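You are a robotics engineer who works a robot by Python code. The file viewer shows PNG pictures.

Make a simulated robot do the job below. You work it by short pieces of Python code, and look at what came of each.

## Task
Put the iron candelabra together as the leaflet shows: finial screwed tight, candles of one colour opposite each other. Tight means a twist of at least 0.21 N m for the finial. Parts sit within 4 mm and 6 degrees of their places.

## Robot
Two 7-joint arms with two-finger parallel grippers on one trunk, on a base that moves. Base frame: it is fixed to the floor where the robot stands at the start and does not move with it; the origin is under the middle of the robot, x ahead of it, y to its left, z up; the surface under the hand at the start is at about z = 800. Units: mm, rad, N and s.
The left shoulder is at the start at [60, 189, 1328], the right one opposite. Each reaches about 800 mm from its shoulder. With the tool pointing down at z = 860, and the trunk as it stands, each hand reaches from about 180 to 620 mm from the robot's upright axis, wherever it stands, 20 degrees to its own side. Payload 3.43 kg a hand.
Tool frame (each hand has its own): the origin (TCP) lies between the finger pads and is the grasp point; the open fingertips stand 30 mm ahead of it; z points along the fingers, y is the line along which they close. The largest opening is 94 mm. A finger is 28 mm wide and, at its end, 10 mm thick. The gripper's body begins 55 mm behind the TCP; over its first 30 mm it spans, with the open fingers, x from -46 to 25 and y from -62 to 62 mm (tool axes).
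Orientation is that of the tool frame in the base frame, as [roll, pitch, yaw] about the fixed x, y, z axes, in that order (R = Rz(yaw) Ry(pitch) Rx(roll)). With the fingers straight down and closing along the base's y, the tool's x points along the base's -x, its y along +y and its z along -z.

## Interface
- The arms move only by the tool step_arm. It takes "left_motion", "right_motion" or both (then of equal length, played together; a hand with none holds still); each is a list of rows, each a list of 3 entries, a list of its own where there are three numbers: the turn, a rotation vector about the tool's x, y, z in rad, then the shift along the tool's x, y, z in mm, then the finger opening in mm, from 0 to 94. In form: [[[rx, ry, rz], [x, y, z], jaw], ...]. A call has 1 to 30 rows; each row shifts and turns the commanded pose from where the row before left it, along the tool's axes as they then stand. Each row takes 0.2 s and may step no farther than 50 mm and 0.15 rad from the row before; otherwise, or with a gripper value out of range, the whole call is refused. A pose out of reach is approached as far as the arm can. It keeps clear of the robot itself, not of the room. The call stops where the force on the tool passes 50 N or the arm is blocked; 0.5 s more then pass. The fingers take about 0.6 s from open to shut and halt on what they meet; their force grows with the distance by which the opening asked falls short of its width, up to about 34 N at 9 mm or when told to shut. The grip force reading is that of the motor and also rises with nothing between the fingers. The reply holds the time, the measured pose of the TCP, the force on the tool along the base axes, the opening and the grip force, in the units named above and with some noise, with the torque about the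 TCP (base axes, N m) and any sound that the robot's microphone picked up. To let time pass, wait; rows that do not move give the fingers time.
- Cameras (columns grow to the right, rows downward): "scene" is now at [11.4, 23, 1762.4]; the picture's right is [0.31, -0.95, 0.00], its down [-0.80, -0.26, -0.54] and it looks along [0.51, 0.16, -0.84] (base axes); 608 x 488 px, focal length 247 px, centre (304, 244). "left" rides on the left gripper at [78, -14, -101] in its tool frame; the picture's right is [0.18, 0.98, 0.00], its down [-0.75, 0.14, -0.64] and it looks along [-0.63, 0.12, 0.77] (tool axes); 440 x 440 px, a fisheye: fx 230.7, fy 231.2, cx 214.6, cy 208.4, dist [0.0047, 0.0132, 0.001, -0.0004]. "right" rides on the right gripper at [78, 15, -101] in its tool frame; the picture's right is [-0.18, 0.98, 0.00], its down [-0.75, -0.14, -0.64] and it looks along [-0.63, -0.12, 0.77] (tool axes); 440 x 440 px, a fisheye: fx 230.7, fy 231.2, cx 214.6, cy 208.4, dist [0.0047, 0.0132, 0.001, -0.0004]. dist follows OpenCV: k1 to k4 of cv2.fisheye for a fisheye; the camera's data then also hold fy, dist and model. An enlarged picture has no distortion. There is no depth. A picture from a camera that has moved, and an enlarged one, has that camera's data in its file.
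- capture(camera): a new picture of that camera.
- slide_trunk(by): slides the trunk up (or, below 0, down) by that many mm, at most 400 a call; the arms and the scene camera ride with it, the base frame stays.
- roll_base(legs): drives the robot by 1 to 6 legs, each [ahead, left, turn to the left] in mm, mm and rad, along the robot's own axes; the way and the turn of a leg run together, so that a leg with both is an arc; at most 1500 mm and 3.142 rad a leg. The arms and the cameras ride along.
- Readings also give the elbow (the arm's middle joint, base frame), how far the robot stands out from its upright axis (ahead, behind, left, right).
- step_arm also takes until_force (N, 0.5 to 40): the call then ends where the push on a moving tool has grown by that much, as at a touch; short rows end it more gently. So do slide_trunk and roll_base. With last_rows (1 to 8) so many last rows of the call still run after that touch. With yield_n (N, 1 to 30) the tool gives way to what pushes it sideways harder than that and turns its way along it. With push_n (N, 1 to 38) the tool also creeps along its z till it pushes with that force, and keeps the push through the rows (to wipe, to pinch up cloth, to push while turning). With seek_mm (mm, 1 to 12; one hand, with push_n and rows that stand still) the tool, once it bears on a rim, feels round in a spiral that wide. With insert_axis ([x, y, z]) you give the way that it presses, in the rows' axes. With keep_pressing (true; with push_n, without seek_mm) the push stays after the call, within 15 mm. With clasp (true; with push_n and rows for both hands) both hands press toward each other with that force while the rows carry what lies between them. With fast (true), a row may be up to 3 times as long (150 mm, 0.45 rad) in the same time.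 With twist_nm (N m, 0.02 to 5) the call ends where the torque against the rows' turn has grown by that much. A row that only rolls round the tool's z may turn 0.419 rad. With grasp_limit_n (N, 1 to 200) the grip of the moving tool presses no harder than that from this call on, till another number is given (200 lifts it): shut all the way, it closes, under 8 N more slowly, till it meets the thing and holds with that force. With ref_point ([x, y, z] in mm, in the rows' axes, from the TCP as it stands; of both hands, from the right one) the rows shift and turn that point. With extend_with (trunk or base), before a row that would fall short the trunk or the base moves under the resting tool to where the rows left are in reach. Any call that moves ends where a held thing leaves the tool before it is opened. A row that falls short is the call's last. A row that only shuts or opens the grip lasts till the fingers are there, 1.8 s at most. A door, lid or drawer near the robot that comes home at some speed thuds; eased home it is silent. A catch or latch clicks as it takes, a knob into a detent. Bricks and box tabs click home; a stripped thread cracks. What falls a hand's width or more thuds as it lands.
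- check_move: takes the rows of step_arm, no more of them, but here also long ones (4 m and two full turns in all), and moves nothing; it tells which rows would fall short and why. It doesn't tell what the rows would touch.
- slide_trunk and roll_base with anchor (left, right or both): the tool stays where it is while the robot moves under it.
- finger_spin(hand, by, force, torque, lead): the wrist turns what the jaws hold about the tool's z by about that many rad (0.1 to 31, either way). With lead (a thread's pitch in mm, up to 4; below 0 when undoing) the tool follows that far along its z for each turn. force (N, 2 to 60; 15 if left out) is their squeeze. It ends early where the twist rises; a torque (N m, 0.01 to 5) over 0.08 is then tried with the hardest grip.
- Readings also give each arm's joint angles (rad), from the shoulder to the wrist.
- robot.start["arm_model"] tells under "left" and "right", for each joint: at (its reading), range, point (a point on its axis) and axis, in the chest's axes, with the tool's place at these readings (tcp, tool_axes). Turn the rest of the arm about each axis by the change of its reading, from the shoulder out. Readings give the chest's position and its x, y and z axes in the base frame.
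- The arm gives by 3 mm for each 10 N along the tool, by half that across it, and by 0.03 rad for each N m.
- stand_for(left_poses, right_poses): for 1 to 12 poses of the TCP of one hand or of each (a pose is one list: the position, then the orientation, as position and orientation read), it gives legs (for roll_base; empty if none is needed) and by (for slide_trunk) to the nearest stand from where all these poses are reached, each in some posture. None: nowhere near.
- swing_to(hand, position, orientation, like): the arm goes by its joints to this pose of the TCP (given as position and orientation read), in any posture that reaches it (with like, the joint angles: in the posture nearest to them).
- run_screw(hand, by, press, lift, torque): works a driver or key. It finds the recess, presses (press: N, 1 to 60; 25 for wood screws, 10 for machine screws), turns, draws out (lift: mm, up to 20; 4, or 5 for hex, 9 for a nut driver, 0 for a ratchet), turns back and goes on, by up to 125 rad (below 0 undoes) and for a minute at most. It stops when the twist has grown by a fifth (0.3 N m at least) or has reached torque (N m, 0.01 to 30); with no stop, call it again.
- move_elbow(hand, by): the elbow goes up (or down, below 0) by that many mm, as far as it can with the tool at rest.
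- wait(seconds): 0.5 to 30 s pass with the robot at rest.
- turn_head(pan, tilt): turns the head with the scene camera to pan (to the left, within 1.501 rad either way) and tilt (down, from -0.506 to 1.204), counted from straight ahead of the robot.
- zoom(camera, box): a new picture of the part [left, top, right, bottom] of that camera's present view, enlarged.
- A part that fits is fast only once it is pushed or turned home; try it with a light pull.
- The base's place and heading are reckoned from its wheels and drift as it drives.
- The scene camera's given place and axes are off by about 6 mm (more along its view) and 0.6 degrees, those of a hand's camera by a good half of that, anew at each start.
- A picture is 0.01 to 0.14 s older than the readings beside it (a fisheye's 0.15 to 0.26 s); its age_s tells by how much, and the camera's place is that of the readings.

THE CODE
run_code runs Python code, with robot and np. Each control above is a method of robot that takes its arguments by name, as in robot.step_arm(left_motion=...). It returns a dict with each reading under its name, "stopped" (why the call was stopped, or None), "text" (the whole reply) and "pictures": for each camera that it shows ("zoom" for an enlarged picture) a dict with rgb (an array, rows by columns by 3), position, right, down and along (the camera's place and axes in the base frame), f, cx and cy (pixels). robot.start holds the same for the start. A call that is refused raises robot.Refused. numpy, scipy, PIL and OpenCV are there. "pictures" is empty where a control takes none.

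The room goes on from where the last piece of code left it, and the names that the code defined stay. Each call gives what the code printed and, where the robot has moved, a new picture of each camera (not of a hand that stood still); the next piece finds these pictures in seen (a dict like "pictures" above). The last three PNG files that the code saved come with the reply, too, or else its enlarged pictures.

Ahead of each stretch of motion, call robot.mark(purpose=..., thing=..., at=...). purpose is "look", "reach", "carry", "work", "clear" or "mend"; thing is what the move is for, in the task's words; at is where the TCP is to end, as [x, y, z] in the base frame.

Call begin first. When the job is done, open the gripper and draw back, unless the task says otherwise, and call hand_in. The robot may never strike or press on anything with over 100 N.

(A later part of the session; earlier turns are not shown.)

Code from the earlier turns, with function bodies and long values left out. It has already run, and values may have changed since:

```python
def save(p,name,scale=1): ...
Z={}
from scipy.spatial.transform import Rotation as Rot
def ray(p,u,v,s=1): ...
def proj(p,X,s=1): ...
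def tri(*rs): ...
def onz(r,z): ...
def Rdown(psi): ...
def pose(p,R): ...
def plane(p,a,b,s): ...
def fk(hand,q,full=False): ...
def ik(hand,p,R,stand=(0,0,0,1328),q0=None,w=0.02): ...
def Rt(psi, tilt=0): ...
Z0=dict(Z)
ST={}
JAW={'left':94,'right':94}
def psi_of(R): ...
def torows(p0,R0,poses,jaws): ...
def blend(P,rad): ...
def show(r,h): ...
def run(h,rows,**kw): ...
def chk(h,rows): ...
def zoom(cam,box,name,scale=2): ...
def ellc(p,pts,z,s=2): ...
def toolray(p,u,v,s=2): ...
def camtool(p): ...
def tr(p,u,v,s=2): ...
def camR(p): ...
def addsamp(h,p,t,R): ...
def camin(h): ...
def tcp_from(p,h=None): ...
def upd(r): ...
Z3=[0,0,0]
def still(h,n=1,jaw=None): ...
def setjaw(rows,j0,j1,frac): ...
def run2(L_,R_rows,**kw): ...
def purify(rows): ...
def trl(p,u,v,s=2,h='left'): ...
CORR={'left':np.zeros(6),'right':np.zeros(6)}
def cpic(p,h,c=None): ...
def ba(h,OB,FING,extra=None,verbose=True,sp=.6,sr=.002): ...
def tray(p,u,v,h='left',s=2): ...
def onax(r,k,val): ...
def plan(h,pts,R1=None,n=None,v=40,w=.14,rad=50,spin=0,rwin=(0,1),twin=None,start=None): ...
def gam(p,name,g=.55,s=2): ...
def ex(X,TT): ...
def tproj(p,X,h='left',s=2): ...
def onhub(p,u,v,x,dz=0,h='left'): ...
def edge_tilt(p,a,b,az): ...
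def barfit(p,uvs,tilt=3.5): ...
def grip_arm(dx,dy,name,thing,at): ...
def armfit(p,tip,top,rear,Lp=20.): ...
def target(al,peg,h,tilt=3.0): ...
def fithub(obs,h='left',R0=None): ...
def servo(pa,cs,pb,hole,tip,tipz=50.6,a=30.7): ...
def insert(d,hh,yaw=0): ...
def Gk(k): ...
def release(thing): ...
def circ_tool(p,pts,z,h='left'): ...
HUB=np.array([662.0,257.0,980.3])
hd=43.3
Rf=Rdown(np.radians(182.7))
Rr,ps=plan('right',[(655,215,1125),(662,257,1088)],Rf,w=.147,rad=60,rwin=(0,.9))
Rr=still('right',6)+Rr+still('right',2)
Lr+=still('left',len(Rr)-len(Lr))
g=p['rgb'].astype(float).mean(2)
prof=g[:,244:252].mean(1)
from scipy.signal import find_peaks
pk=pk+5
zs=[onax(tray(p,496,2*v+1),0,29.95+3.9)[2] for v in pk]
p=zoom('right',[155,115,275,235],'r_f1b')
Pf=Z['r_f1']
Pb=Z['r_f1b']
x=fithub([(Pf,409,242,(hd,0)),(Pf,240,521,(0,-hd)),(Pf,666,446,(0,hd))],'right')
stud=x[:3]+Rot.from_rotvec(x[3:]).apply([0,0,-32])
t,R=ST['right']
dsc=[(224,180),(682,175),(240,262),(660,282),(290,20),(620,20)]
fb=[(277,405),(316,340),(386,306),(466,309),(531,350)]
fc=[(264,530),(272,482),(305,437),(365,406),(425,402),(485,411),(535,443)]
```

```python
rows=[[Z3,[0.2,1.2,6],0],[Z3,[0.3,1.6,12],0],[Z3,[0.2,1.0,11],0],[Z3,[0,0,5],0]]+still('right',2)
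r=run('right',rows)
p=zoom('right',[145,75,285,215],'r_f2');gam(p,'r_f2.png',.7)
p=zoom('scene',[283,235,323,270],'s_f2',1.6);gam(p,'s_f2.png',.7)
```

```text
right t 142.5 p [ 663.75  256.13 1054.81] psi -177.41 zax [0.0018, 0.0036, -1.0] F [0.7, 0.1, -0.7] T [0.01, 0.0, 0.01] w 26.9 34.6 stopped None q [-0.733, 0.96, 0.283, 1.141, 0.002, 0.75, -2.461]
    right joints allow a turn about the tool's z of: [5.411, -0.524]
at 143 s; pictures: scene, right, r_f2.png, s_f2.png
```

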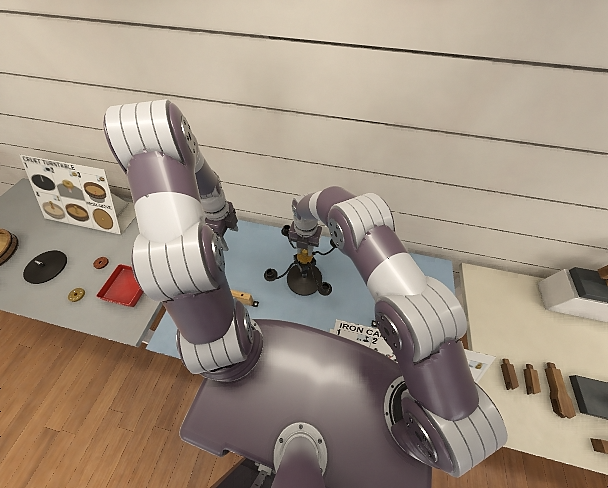

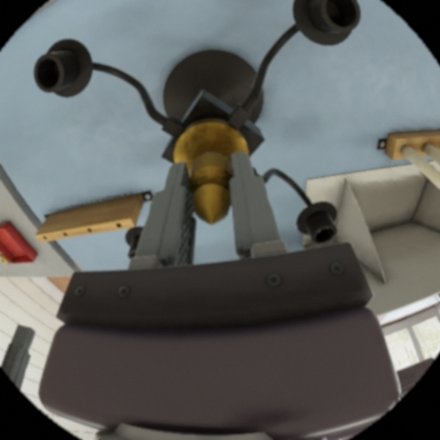

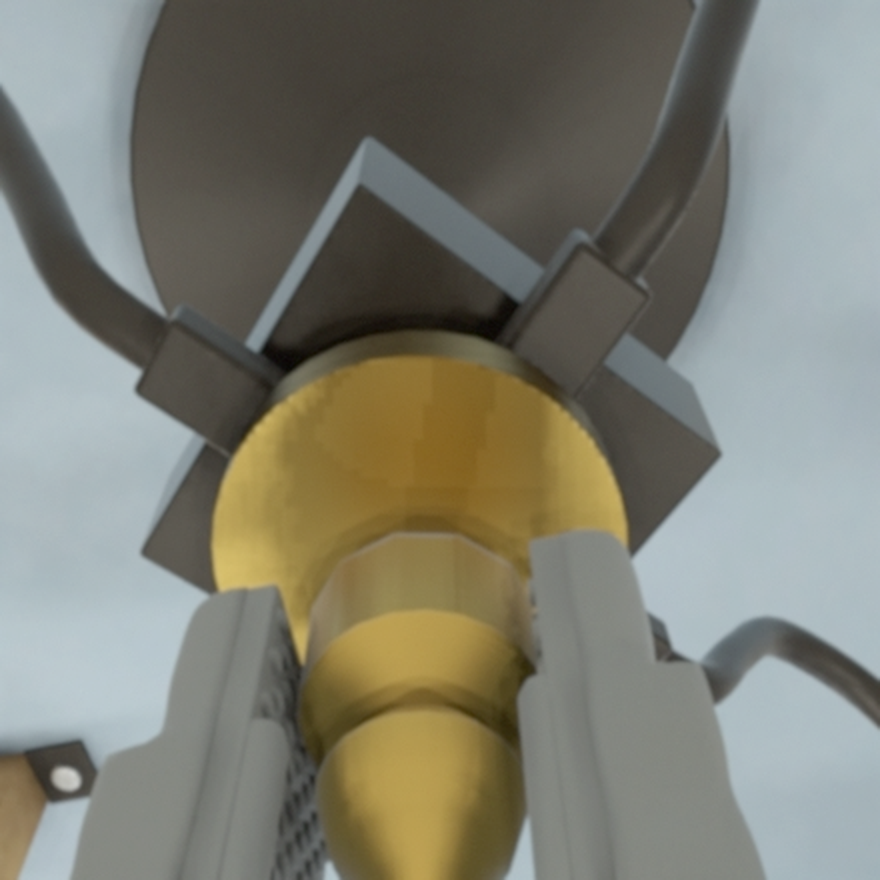

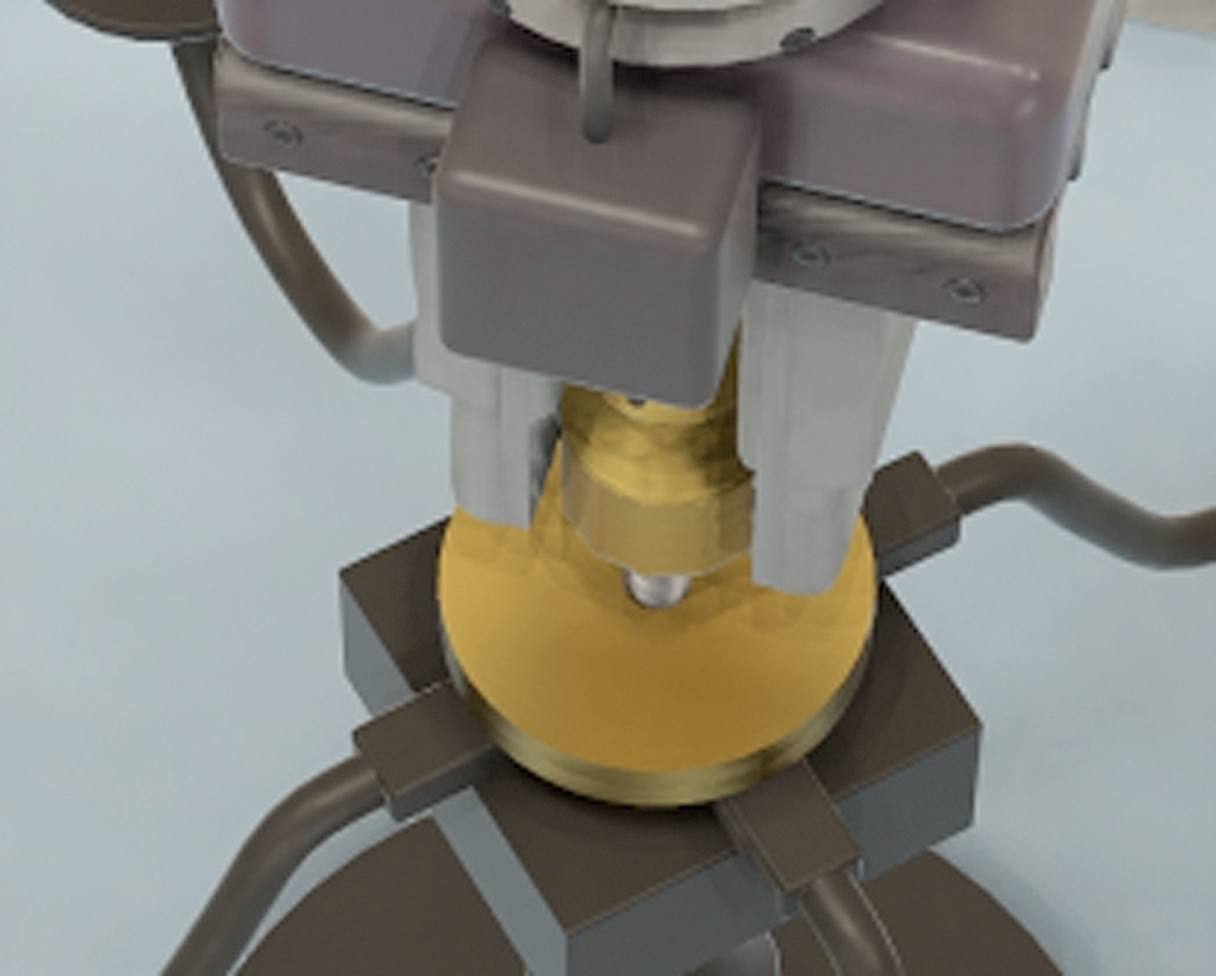

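```python
P2=Z['r_f2']
for hd_ in (43.3,43.0):
    x=fithub([(P2,364,185,(hd_,0)),(P2,141,552,(0,-hd_)),(P2,722,454,(0,hd_))],'right');print(x[:3]+Rot.from_rotvec(x[3:]).apply([0,0,-32]))
dsc=[(212,545),(230,458),(275,403),(345,366),(420,355),(500,371),(565,409),(608,460),(628,535),(217,590)]
for z in (51,52,53,54): print(z,circ_tool(P2,dsc,z,'right'))
```

```text
hub in tool [-0.86 -2.1  70.7 ] [ 0.08 -0.08  0.65] res [-1.3 -0.8  1.3 -0.5  0.2  1.3  1.2  0.2]
[-0.82 -2.06 38.7 ]
hub in tool [-0.32 -1.99 69.51] [ 0.08 -0.08  0.65] res [-1.3 -0.8  1.3 -0.5  0.2  1.3  1.2  0.2]
[-0.28 -1.94 37.51]
51 (array([-0.27, -2.54]), np.float64(27.98642478177848), np.float64(0.16436552504084792))
52 (array([-0.78, -2.66]), np.float64(28.170196498954198), np.float64(0.1654448245589809))
53 (array([-1.29, -2.77]), np.float64(28.35396821612994), np.float64(0.16652412407711398))
54 (array([-1.8 , -2.88]), np.float64(28.537739933305673), np.float64(0.16760342359524658))
at 143 s; pictures: none, as the robot has not moved
```

```python
rows=[[Z3,[-1.0,-0.6,2.5],0],[Z3,[0,0,2],0]]+[[Z3,[0,0,1],0] for _ in range(13)]
r=run('right',rows,until_force=3)
p=zoom('right',[145,75,285,215],'r_f3');gam(p,'r_f3.png',.7)
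p=zoom('scene',[283,235,323,270],'s_f3',1.6);gam(p,'s_f3.png',.7)
```

```text
right t 146.2 p [ 662.35  255.63 1038.44] psi -177.46 zax [0.001, 0.0022, -1.0] F [1.8, 1.7, -3.4] T [-0.03, 0.0, 0.03] w 26.8 34.0 stopped stopped in row 15 (right hand): the force on the tool changed by as much as was asked; the commanded pose now lies on the row's line, as far along as the tool got q [-0.737, 0.995, 0.291, 1.124, 0.002, 0.726, -2.457]
    right joints allow a turn about the tool's z of: [5.411, -0.524]
    stopped in row 15 (right hand): the force on the tool changed by as much as was asked; the commanded pose now lies on the row's line, as far along as the tool got
at 146 s; pictures: scene, right, r_f3.png, s_f3.png
```

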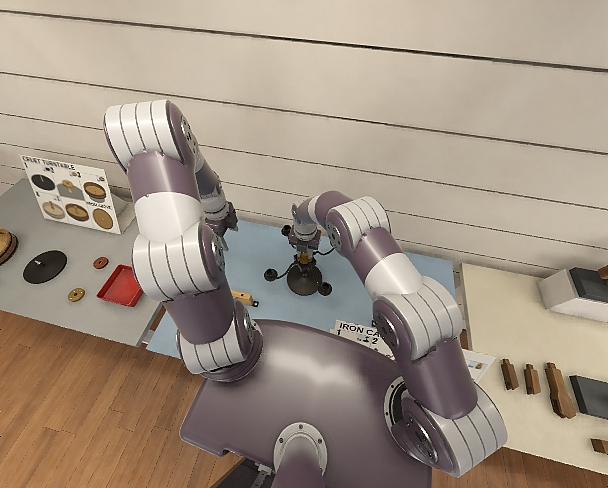

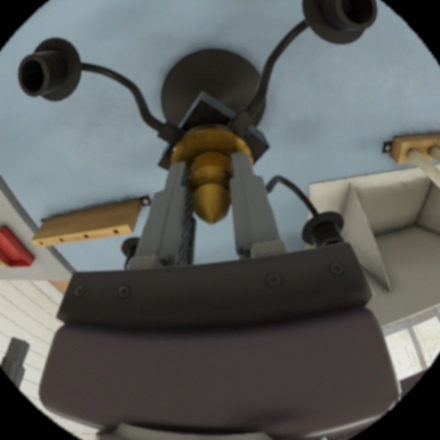

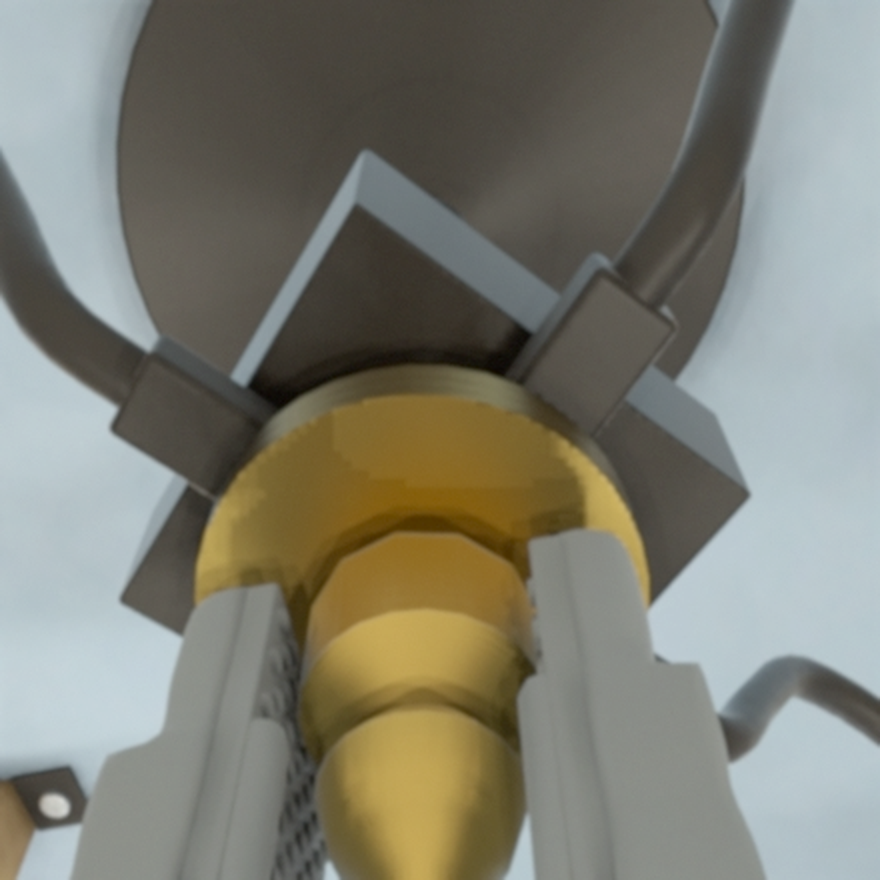

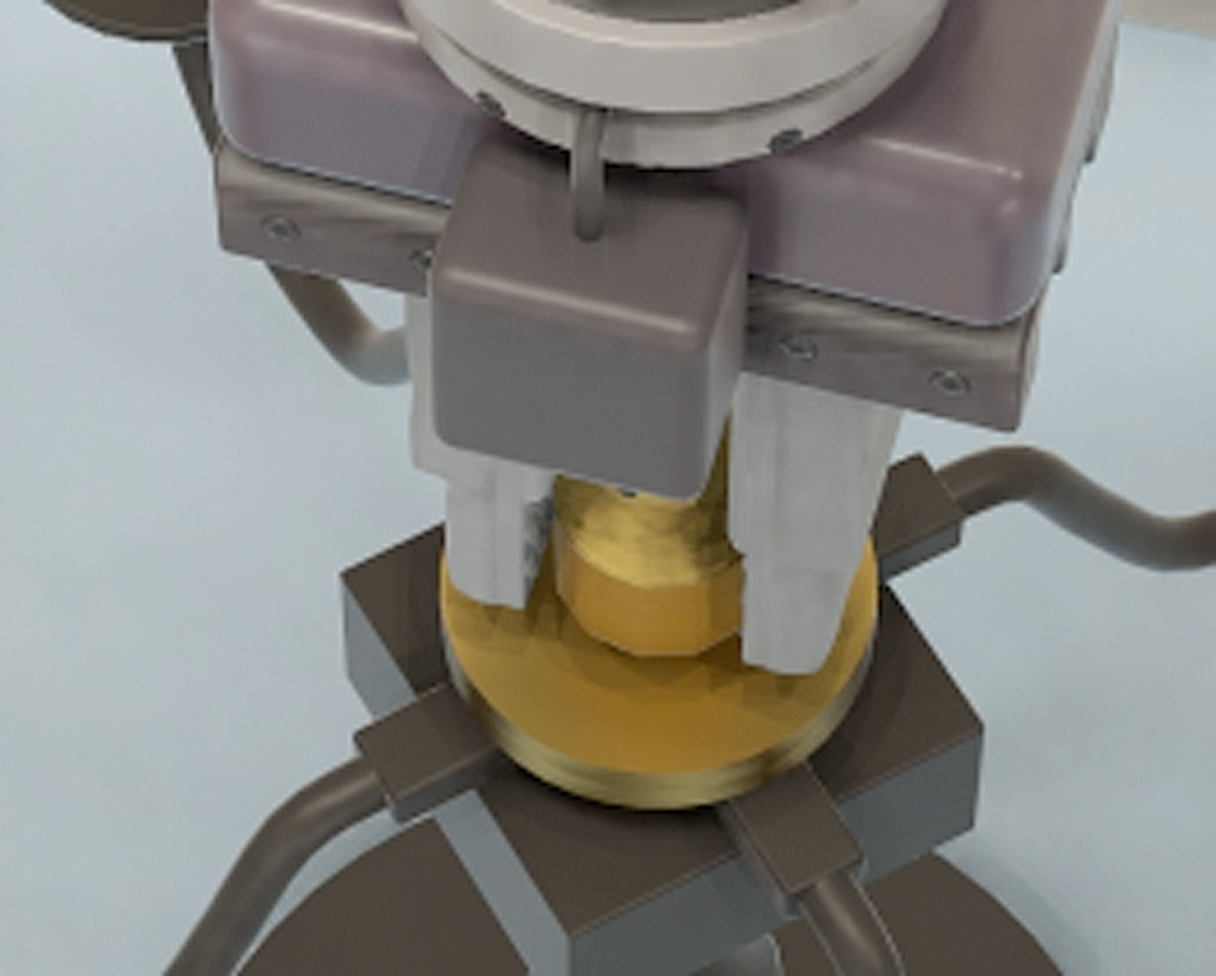

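```python
robot.mark(purpose='work',thing='finial',at=[662.4,256,1032])
r=upd(robot.finger_spin(hand='right',by=6.3,force=15,torque=0.3,lead=1.25));show(r,'right');print(r['text'])
p=zoom('right',[145,75,285,215],'r_f4');gam(p,'r_f4.png',.7)
p=zoom('scene',[283,235,323,270],'s_f4',1.6);gam(p,'s_f4.png',.7)
```

```text
right t 163.2 p [ 662.09  256.23 1037.23] psi 1.64 zax [-0.0, -0.0036, -1.0] F [0.3, 0.4, -0.1] T [0.01, 0.0, 0.05] w 42.5 0.1 stopped None q [-0.738, 0.99, 0.326, 1.082, -0.003, 0.744, 0.705]
    fingers rolled: 6.301
    strokes: 3
time: 163.2
left_position: [590.8, 489.7, 1129.9]
left_orientation: [-3.14, 0.0, 1.624]
left_force: [-0.4, -0.6, -1.0]
left_mean force: [-0.03, 0.04, 0.22]
left_torque: [0.02, 0.0, 0.04]
left_width: 67.8
left_finger_force: 0.1
left_joint angles: [0.571, 0.417, 0.361, 1.88, -0.007, 0.485, -2.079]
left_elbow: [457.7, 404.4, 1558.4]
right_position: [663.5, 257.4, 1037.1]
right_orientation: [-3.138, -0.001, -3.114]
right_force: [0.3, 0.4, -0.1]
right_mean force: [-0.55, 0.09, -0.52]
right_torque: [0.01, 0.0, 0.05]
right_width: 42.5
right_finger_force: 0.1
right_joint angles: [-0.738, 0.99, 0.326, 1.082, -0.003, 0.744, 0.705]
right_elbow: [504.9, 116.0, 1420.0]
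trunk travel left (down, up): [-897.0, 93.0]
robot x, y, heading: [226.1, 106.6, -0.008]
stands out: [490.0, 258.0, 488.0, 279.0]
chest position: [229.1, 109.8, 1323.8]
chest axes: [[1.0, -0.0067, -0.0016], [0.0067, 1.0, -0.0016], [0.0017, 0.0016, 1.0]]
head pan, tilt: [0.311, 0.998]
fingers rolled: 6.301
strokes: 3
at 163 s; pictures: scene, right, r_f4.png, s_f4.png
```

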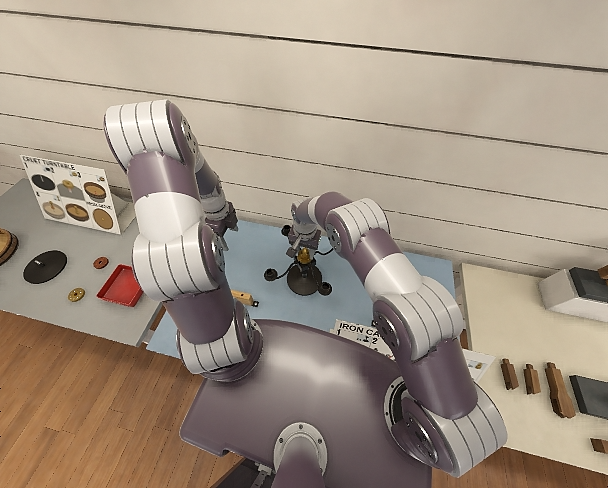

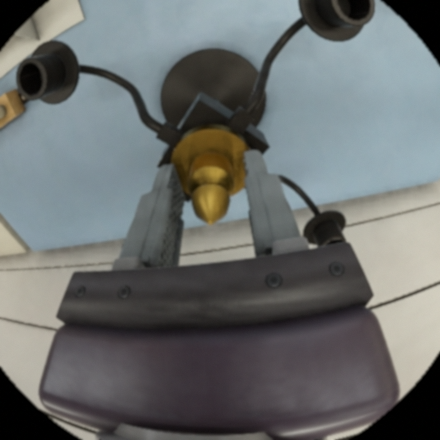

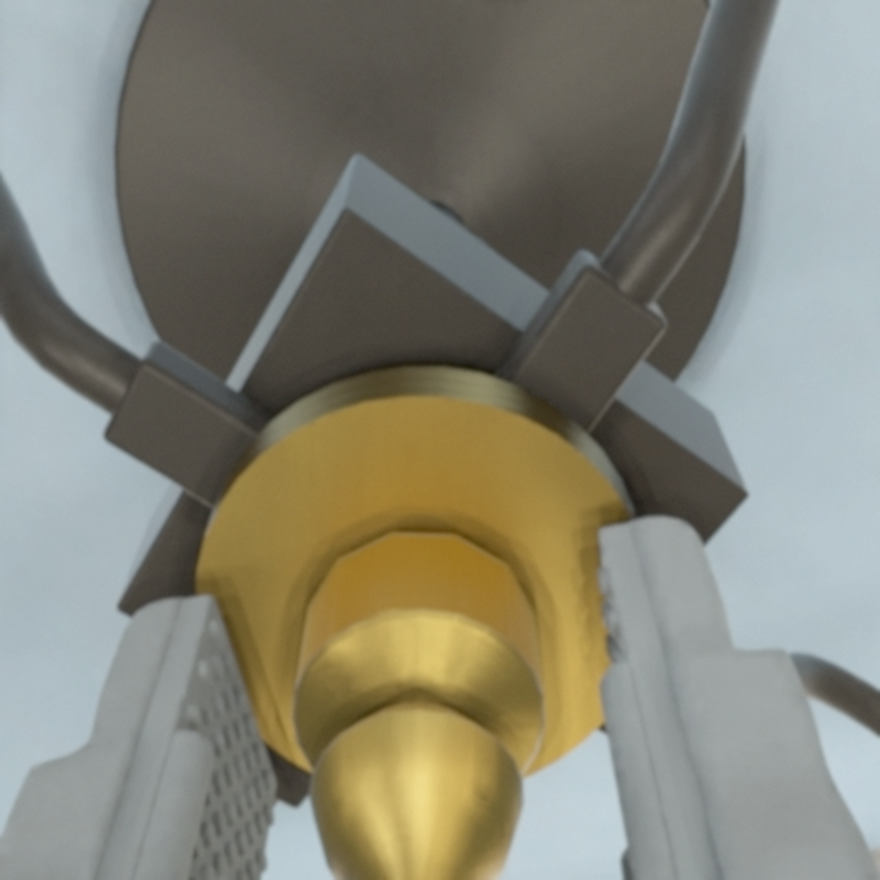

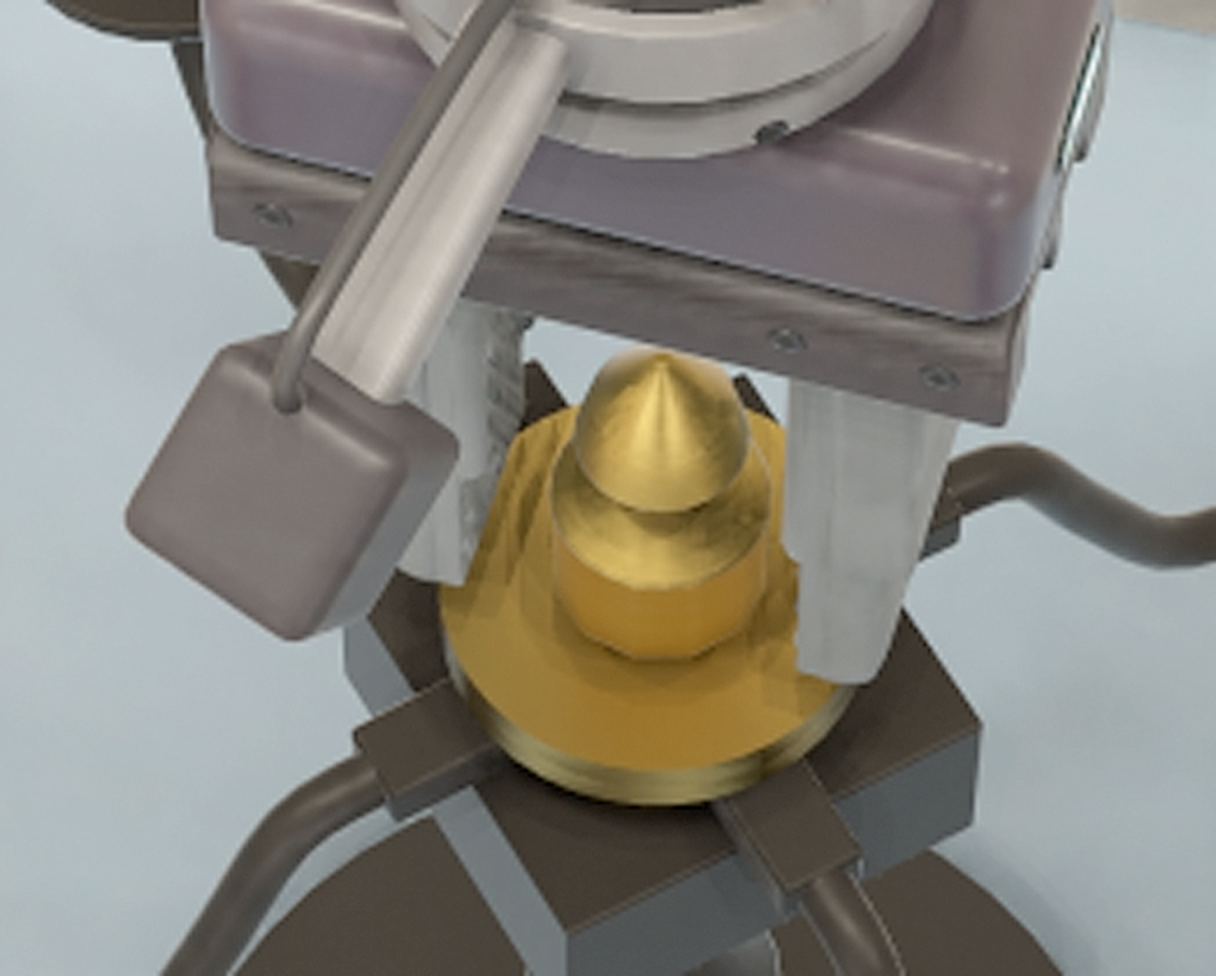

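```python
r=upd(robot.finger_spin(hand='right',by=31,force=15,torque=0.3,lead=1.25));show(r,'right')
p=zoom('right',[145,75,285,215],'r_f5');gam(p,'r_f5.png',.7)
p=zoom('scene',[283,235,323,270],'s_f5',1.6);gam(p,'s_f5.png',.7)
```

```text
right t 238.4 p [ 662.84  256.36 1030.5 ] psi -95.36 zax [-0.0035, -0.0098, -0.9999] F [-0.9, 0.3, 0.0] T [0.0, 0.02, 0.02] w 42.7 0.1 stopped the twist at the wrist rose to the torque asked for q [-0.738, 0.991, 0.377, 1.018, -0.007, 0.764, 2.4]
    fingers rolled: 20.42
    strokes: 9
    stopped: the twist at the wrist rose to the torque asked for
at 238 s; pictures: scene, right, r_f5.png, s_f5.png
```

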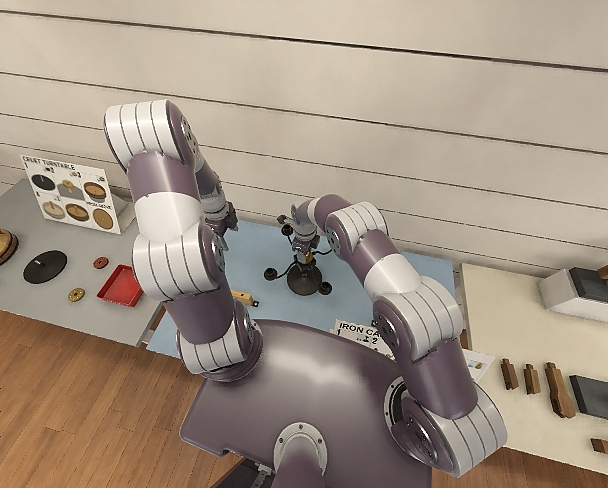

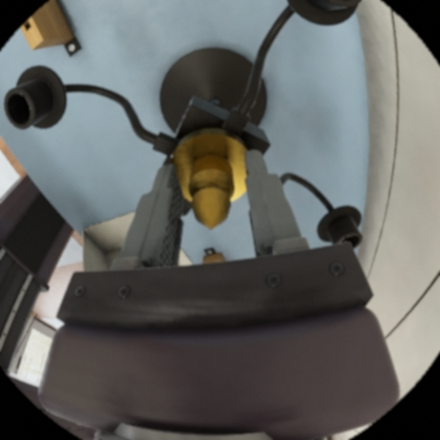

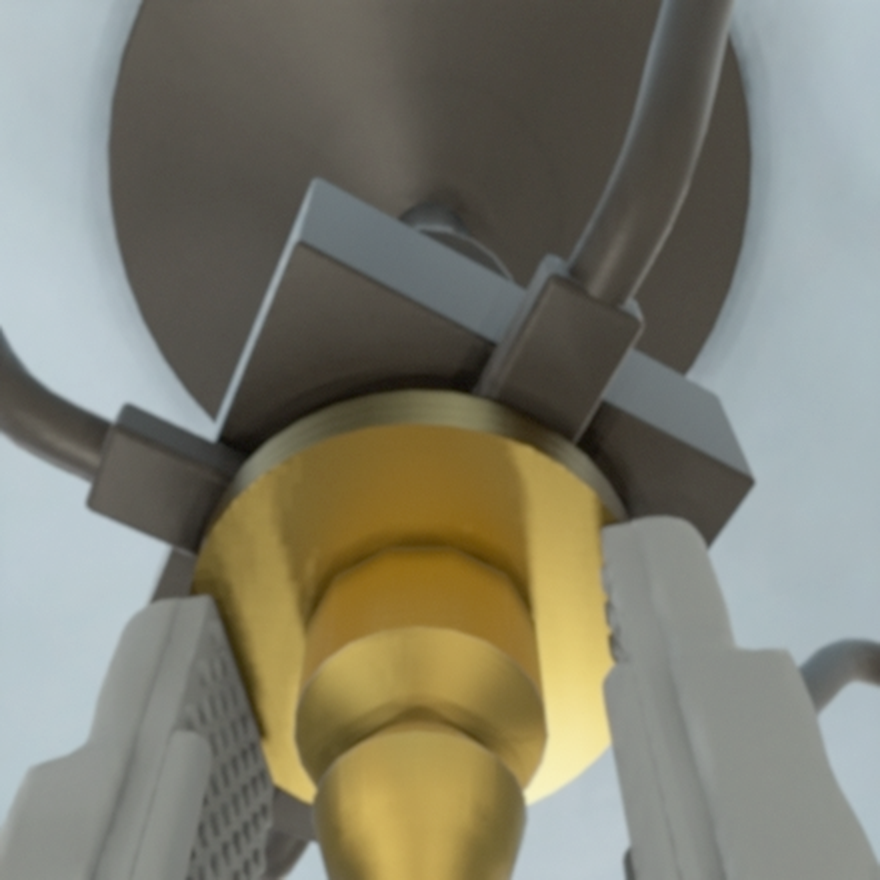

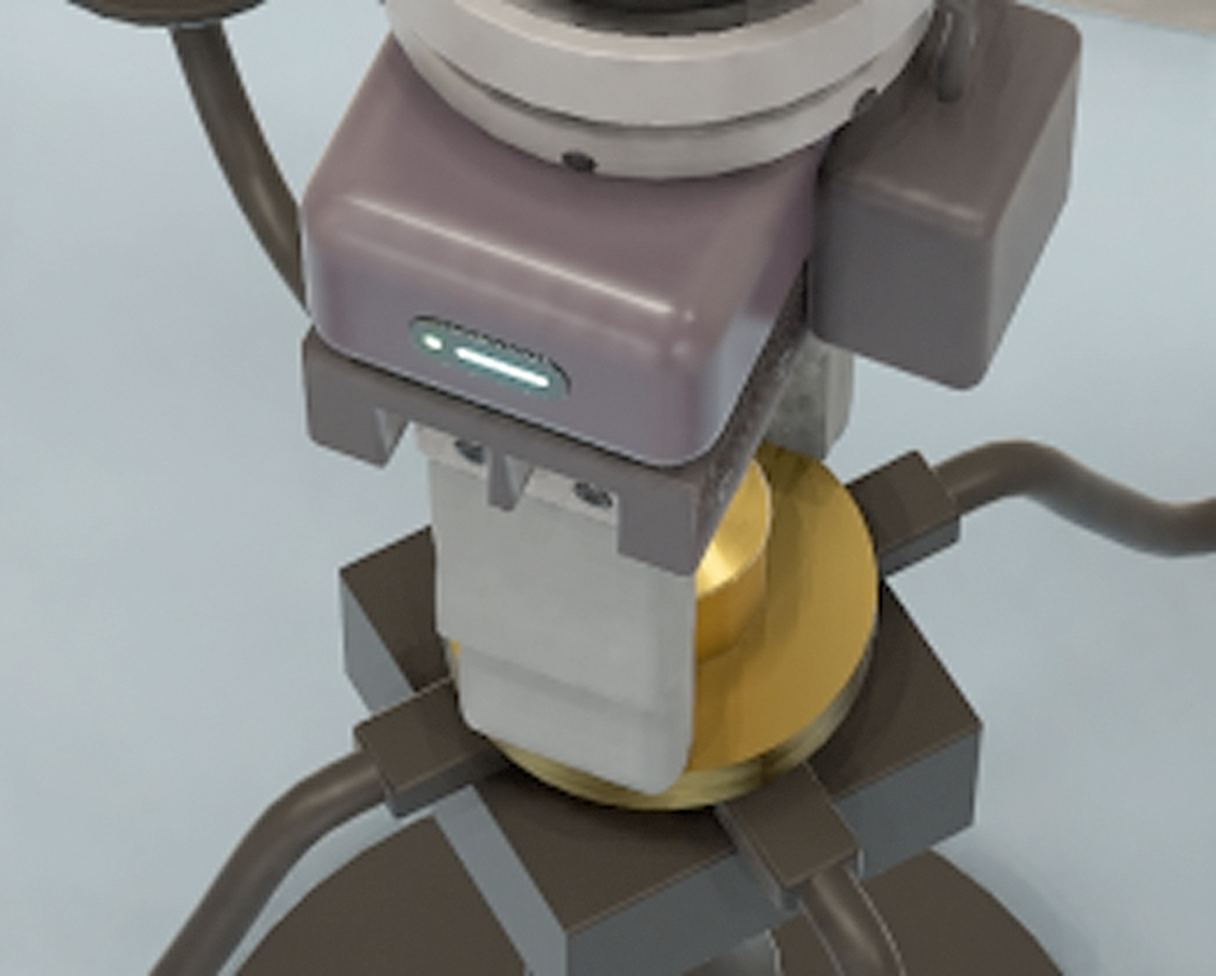

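```python
JAW['right']=42
r=run('right',[[Z3,Z3,0],[Z3,Z3,0]])
p=zoom('right',[145,75,285,215],'r_f6');gam(p,'r_f6.png',.7)
r=run('right',[[[0,0,.008],Z3,0] for _ in range(20)],twist_nm=0.3)
print([l for l in r['text'].split('\n') if 'right' in l and ('force' in l or 'torque' in l)])
p=zoom('right',[145,75,285,215],'r_f7');gam(p,'r_f7.png',.7)
```

```text
right t 239.2 p [ 663.11  256.09 1030.04] psi -95.29 zax [0.0007, -0.0023, -1.0] F [1.4, 1.1, -0.3] T [0.09, -0.06, 0.03] w 26.7 33.8 stopped None q [-0.738, 0.981, 0.384, 1.028, -0.003, 0.747, 2.398]
    right joints allow a turn about the tool's z of: [0.524, -5.411]
right t 243.1 p [ 663.62  257.42 1030.47] psi -99.20 zax [-0.0015, -0.0023, -1.0] F [1.3, 1.1, 1.2] T [0.04, -0.1, -0.04] w 26.7 34.2 stopped stopped in row 10 (right hand): the torque grew by the amount asked; the commanded pose is now the measured one q [-0.738, 0.983, 0.384, 1.026, -0.003, 0.749, 2.463]
    right joints allow a turn about the tool's z of: [0.524, -5.411]
    stopped in row 10 (right hand): the torque grew by the amount asked; the commanded pose is now the measured one
['right_force: [1.3, 1.1, 1.2]', 'right_torque: [0.04, -0.1, -0.04]', 'right_finger_force: 34.2', 'stopped in row 10 (right hand): the torque grew by the amount asked; the commanded pose is now the measured one']
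at 243 s; pictures: scene, right, r_f6.png, r_f7.png
```

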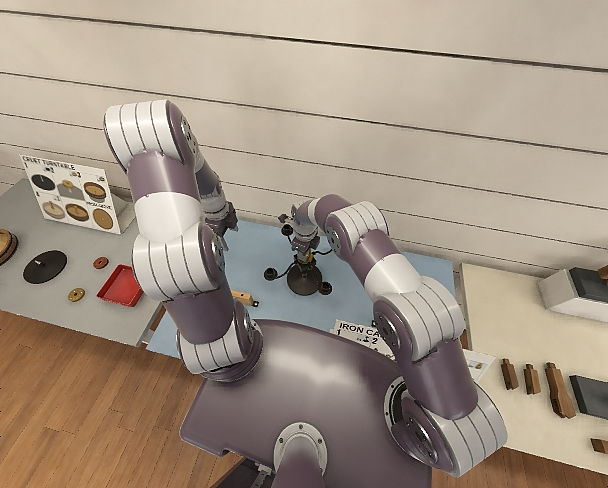

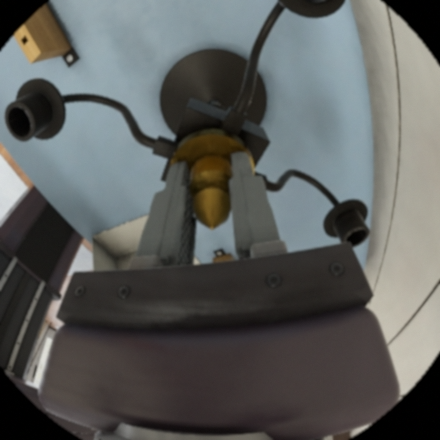

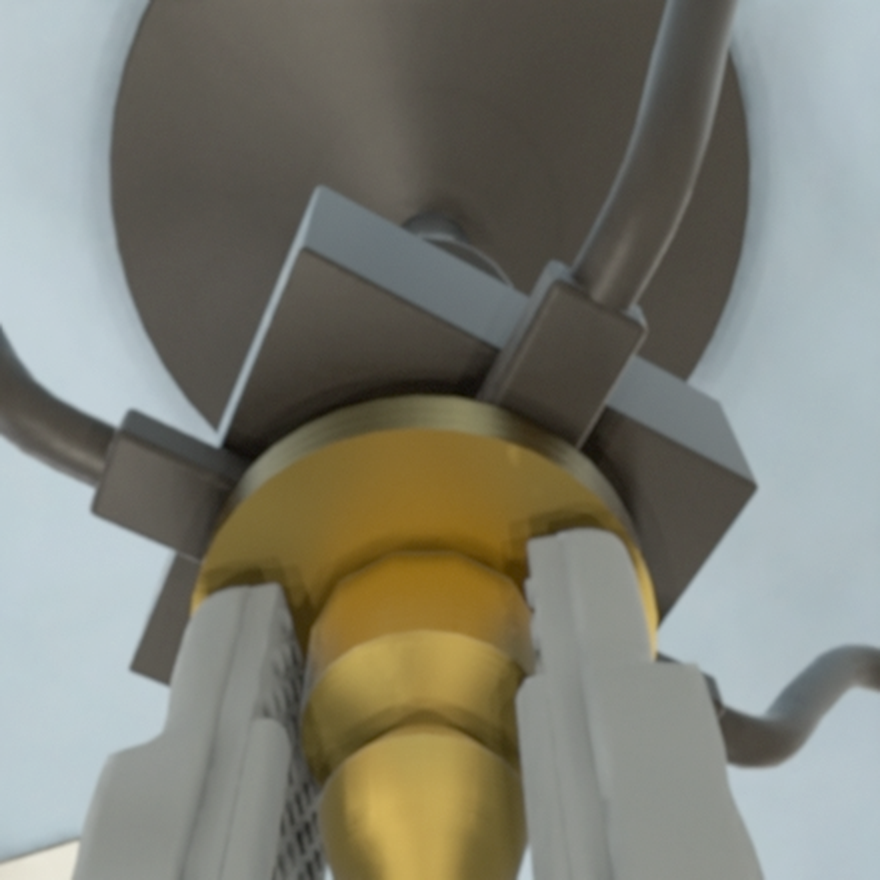

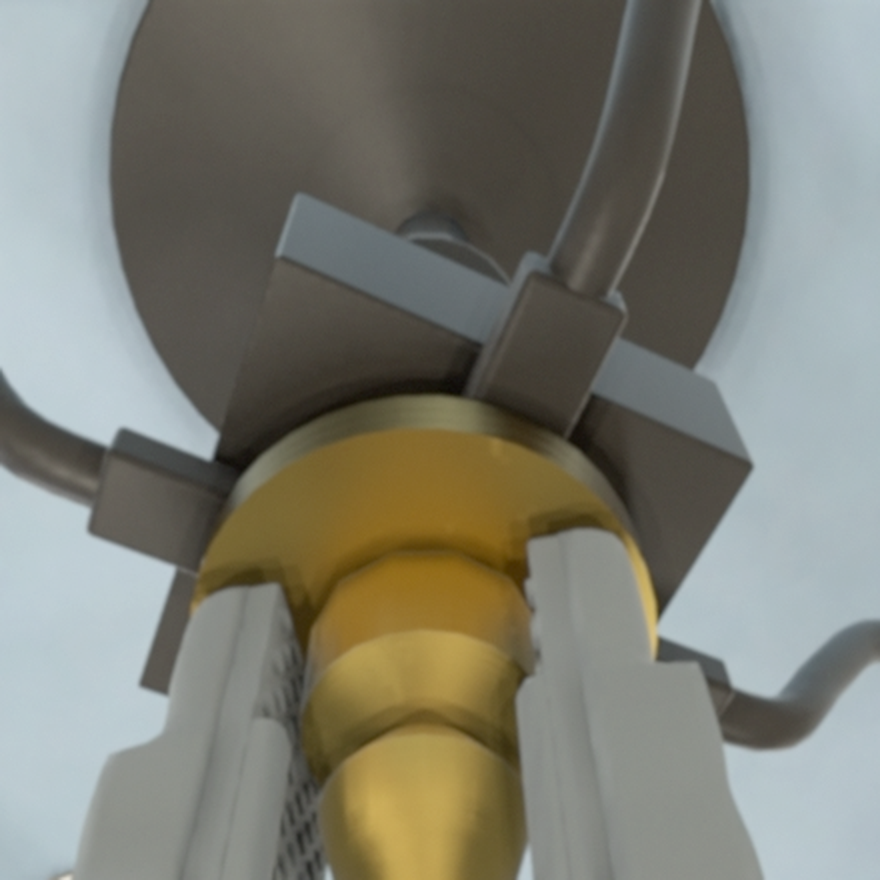

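```python
RC=Z['r_cand']
p=zoom('scene',[372,300,462,350],'s_cand2',2)
CORR['right']=np.array([-1.1,1.2,5.8,0,0,0])
q=cpic(RC,'right')
for nm,uv in dict(w1=(749,514),w2=(537,576),r1=(340,635),r2=(154,689)).items(): print(nm,onz(ray(q,*uv,2),953))
print('w1 by left',tri(ray(q,749,514,2),ray(cpic(Z0['l_stem'],'left'),140,390,2)),tri(ray(q,537,576,2),ray(cpic(Z0['l_stem'],'left'),17,381,2)))
for z in (830,838): print([onz(ray(q,*uv,2),z) for uv in [(770,331),(789,469),(172,524)]])
p=zoom('right',[0,70,80,150],'r_cupA');gam(p,'r_cupA.png',.6)
p=zoom('right',[310,185,385,260],'r_cupC');gam(p,'r_cupC.png',.6)
```

```text
w1 [568.24 -91.58 953.  ]
w2 [ 572.93 -152.13  953.  ]
r1 [ 577.97 -212.52  953.  ]
r2 [ 582.58 -273.3   953.  ]
w1 by left (array([570.3 , -90.68, 955.57]), array([2.83, 2.83])) (array([ 574.91, -150.54,  957.09]), array([3.23, 3.23]))
[array([543.44, -68.63, 830.  ]), array([587.44, -65.55, 830.  ]), array([ 561.5 , -297.59,  830.  ])]
[array([542.4 , -69.51, 838.  ]), array([585.61, -66.49, 838.  ]), array([ 560.14, -294.34,  838.  ])]
at 243 s; pictures: s_cand2.png, r_cupA.png, r_cupC.png
```

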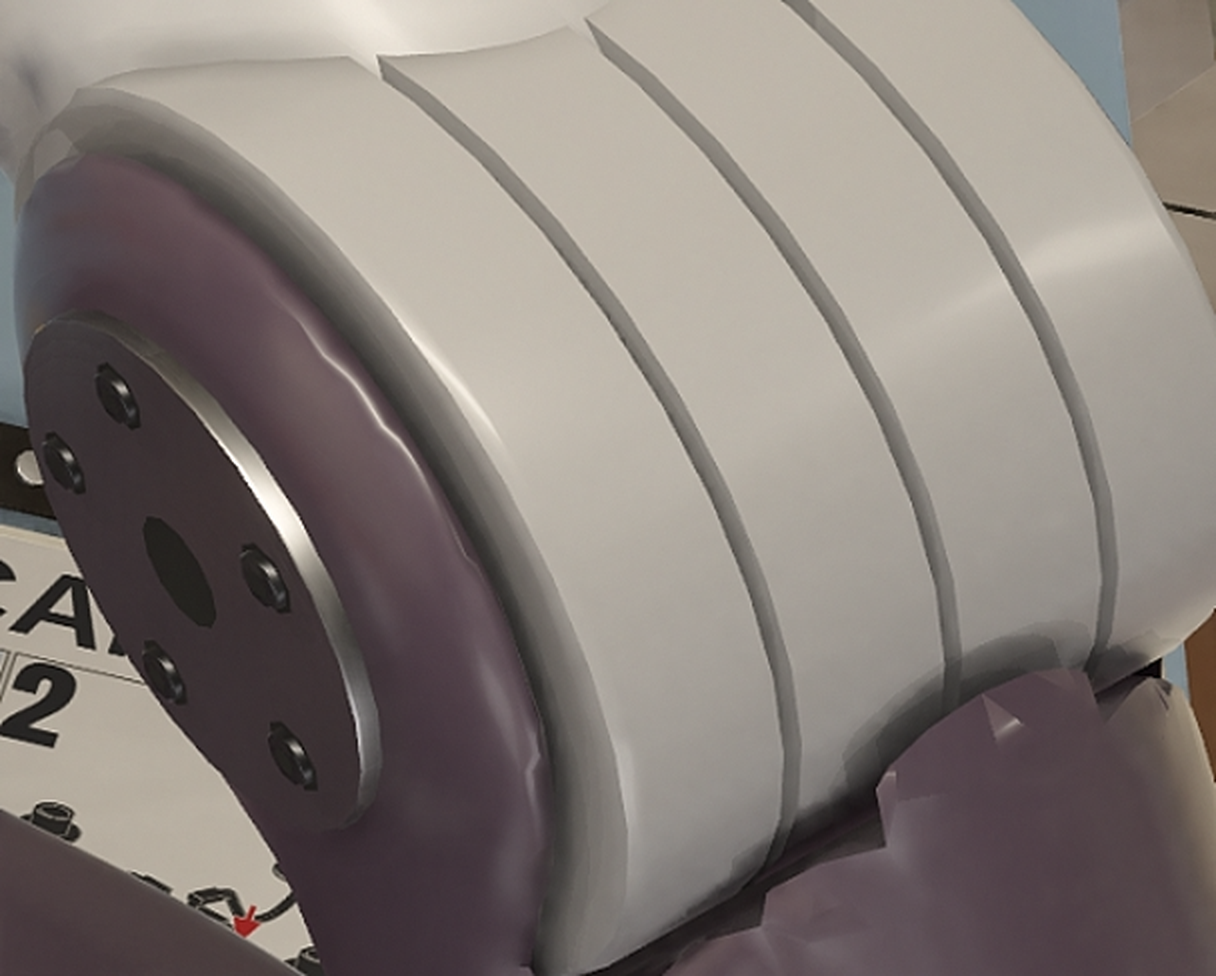

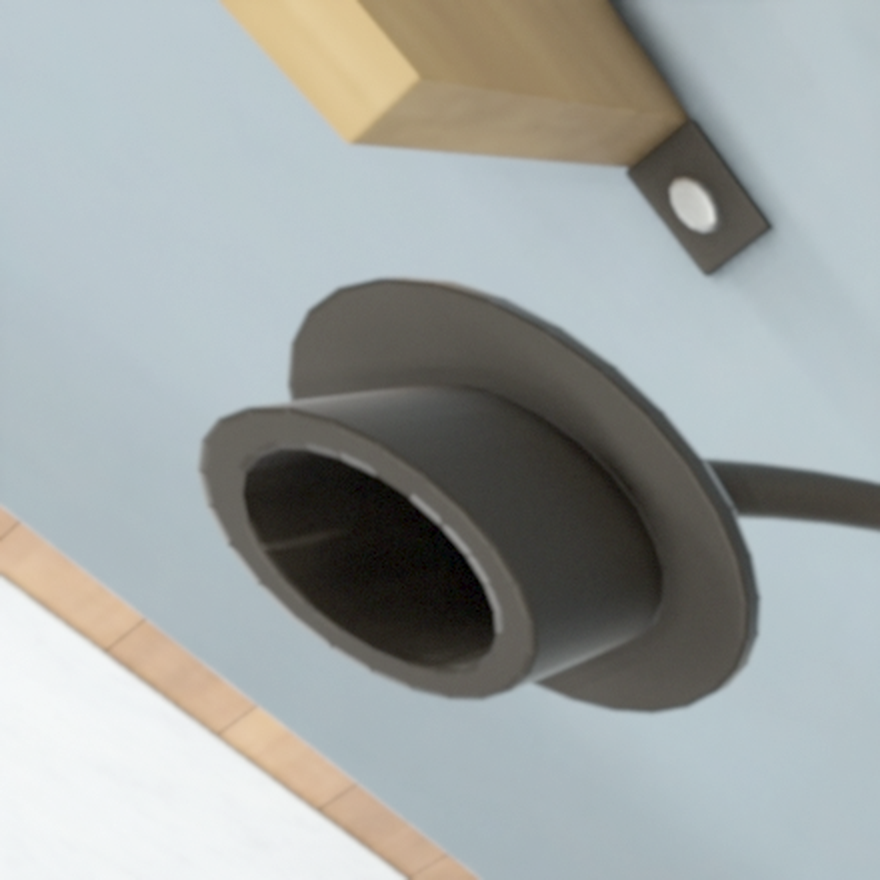

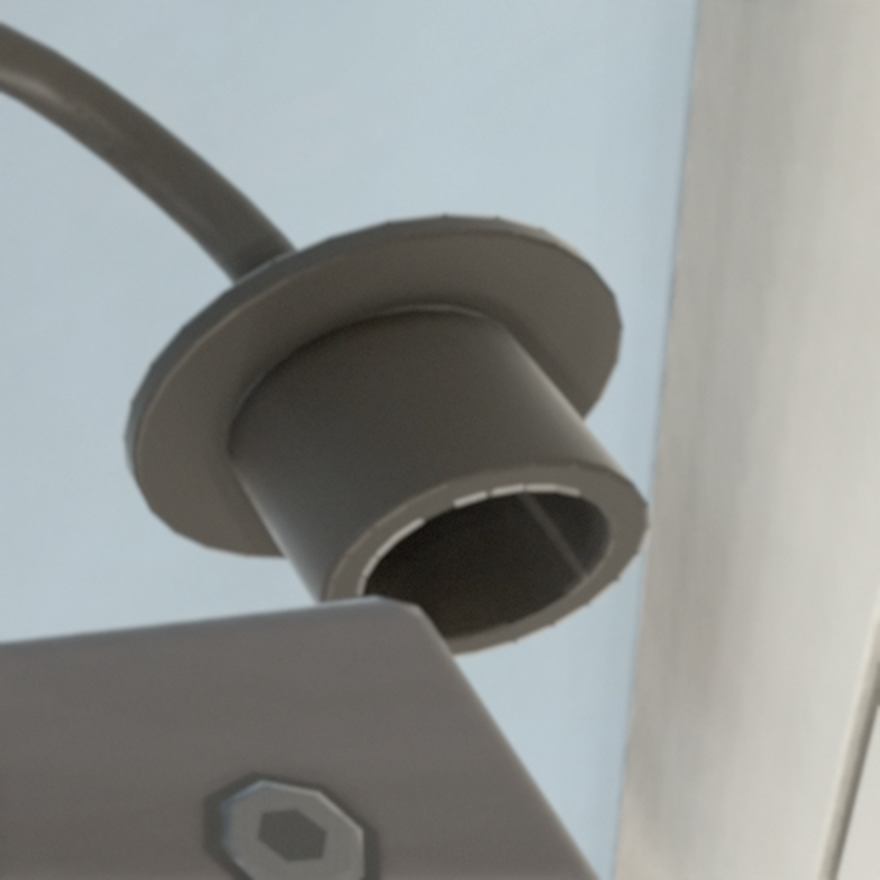

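```python
qa=cpic(Z['r_cupA'],'right')
outer=[(200,463),(215,423),(260,406),(330,418),(420,470),(500,555),(533,635),(522,682),(470,698),(370,672),(280,600),(225,535)]
inner=[(244,490),(262,458),(310,447),(400,485),(470,555),(497,625),(480,660),(430,668),(350,630),(275,562)]
for z in(1002,1005,1008): print(z,ellc(qa,outer,z),ellc(qa,inner,z))
HUB=np.array([662.5,256.7,980.3])
CUP={k:HUB+137*np.array([np.cos(np.radians(a)),np.sin(np.radians(a)),0])+[0,0,26] for k,a in dict(A=137.7,B=47.7,C=-42.3,D=227.7).items()};print(CUP)
stand=(229,108.5,-.007,1326)
for h,k in [('right','A'),('right','C'),('left','B'),('left','D')]:
    sh=np.array([288,-81]) if h=='right' else np.array([288,296]);az=np.arctan2(*(CUP[k][:2]-sh)[::-1])
    for tilt in (0,8,12):
        print(h,k,round(np.degrees(az)),tilt,[ (z,round(ik(h,[*CUP[k][:2],z],Rt(az,np.radians(tilt)),stand)[1],1),round(ik(h,[*CUP[k][:2],z],Rt(az,np.radians(tilt)),stand)[0][5],2)) for z in(1120,1140,1170)])
```

```text
1002 (array([556.45, 350.01]), np.float64(15.126281050184044), np.float64(0.19927172345527278)) (array([556.58, 350.06]), np.float64(11.482662260418977), np.float64(0.14968523231038622))
1005 (array([559.72, 349.54]), np.float64(14.759735483010486), np.float64(0.19444289827020136)) (array([559.85, 349.58]), np.float64(11.204410194578646), np.float64(0.14605800508977965))
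1008 (array([562.99, 349.07]), np.float64(14.393189915864285), np.float64(0.18961407308512832)) (array([563.11, 349.11]), np.float64(10.926158128709334), np.float64(0.1424307778691934))
{'A': array([ 561.17,  348.9 , 1006.3 ]), 'B': array([ 754.7 ,  358.03, 1006.3 ]), 'C': array([ 763.83,  164.5 , 1006.3 ]), 'D': array([ 570.3 ,  155.37, 1006.3 ])}
right A 58 0 [(1120, np.float64(0.0), np.float64(0.87)), (1140, np.float64(0.0), np.float64(0.91)), (1170, np.float64(4.2), np.float64(0.93))]
right A 58 8 [(1120, np.float64(0.0), np.float64(0.63)), (1140, np.float64(0.0), np.float64(0.67)), (1170, np.float64(0.0), np.float64(0.74))]
right A 58 12 [(1120, np.float64(0.0), np.float64(0.52)), (1140, np.float64(0.0), np.float64(0.56)), (1170, np.float64(0.0), np.float64(0.62))]
right C 27 0 [(1120, np.float64(3.8), np.float64(0.93)), (1140, np.float64(8.8), np.float64(0.93)), (1170, np.float64(17.4), np.float64(0.93))]
right C 27 8 [(1120, np.float64(0.0), np.float64(0.72)), (1140, np.float64(0.0), np.float64(0.76)), (1170, np.float64(0.0), np.float64(0.82))]
right C 27 12 [(1120, np.float64(0.0), np.float64(0.6)), (1140, np.float64(0.0), np.float64(0.64)), (1170, np.float64(0.0), np.float64(0.7))]
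left B 8 0 [(1120, np.float64(0.0), np.float64(0.73)), (1140, np.float64(0.0), np.float64(0.77)), (1170, np.float64(0.0), np.float64(0.84))]
left B 8 8 [(1120, np.float64(0.0), np.float64(0.5)), (1140, np.float64(0.0), np.float64(0.55)), (1170, np.float64(0.0), np.float64(0.62))]
left B 8 12 [(1120, np.float64(0.0), np.float64(0.39)), (1140, np.float64(0.0), np.float64(0.44)), (1170, np.float64(0.0), np.float64(0.51))]
left D -26 0 [(1120, np.float64(0.0), np.float64(0.33)), (1140, np.float64(0.0), np.float64(0.39)), (1170, np.float64(0.0), np.float64(0.49))]
left D -26 8 [(1120, np.float64(0.0), np.float64(0.13)), (1140, np.float64(0.0), np.float64(0.19)), (1170, np.float64(0.0), np.float64(0.29))]
left D -26 12 [(1120, np.float64(0.0), np.float64(0.02)), (1140, np.float64(0.0), np.float64(0.08)), (1170, np.float64(0.0), np.float64(0.19))]
at 243 s; pictures: none, as the robot has not moved
```

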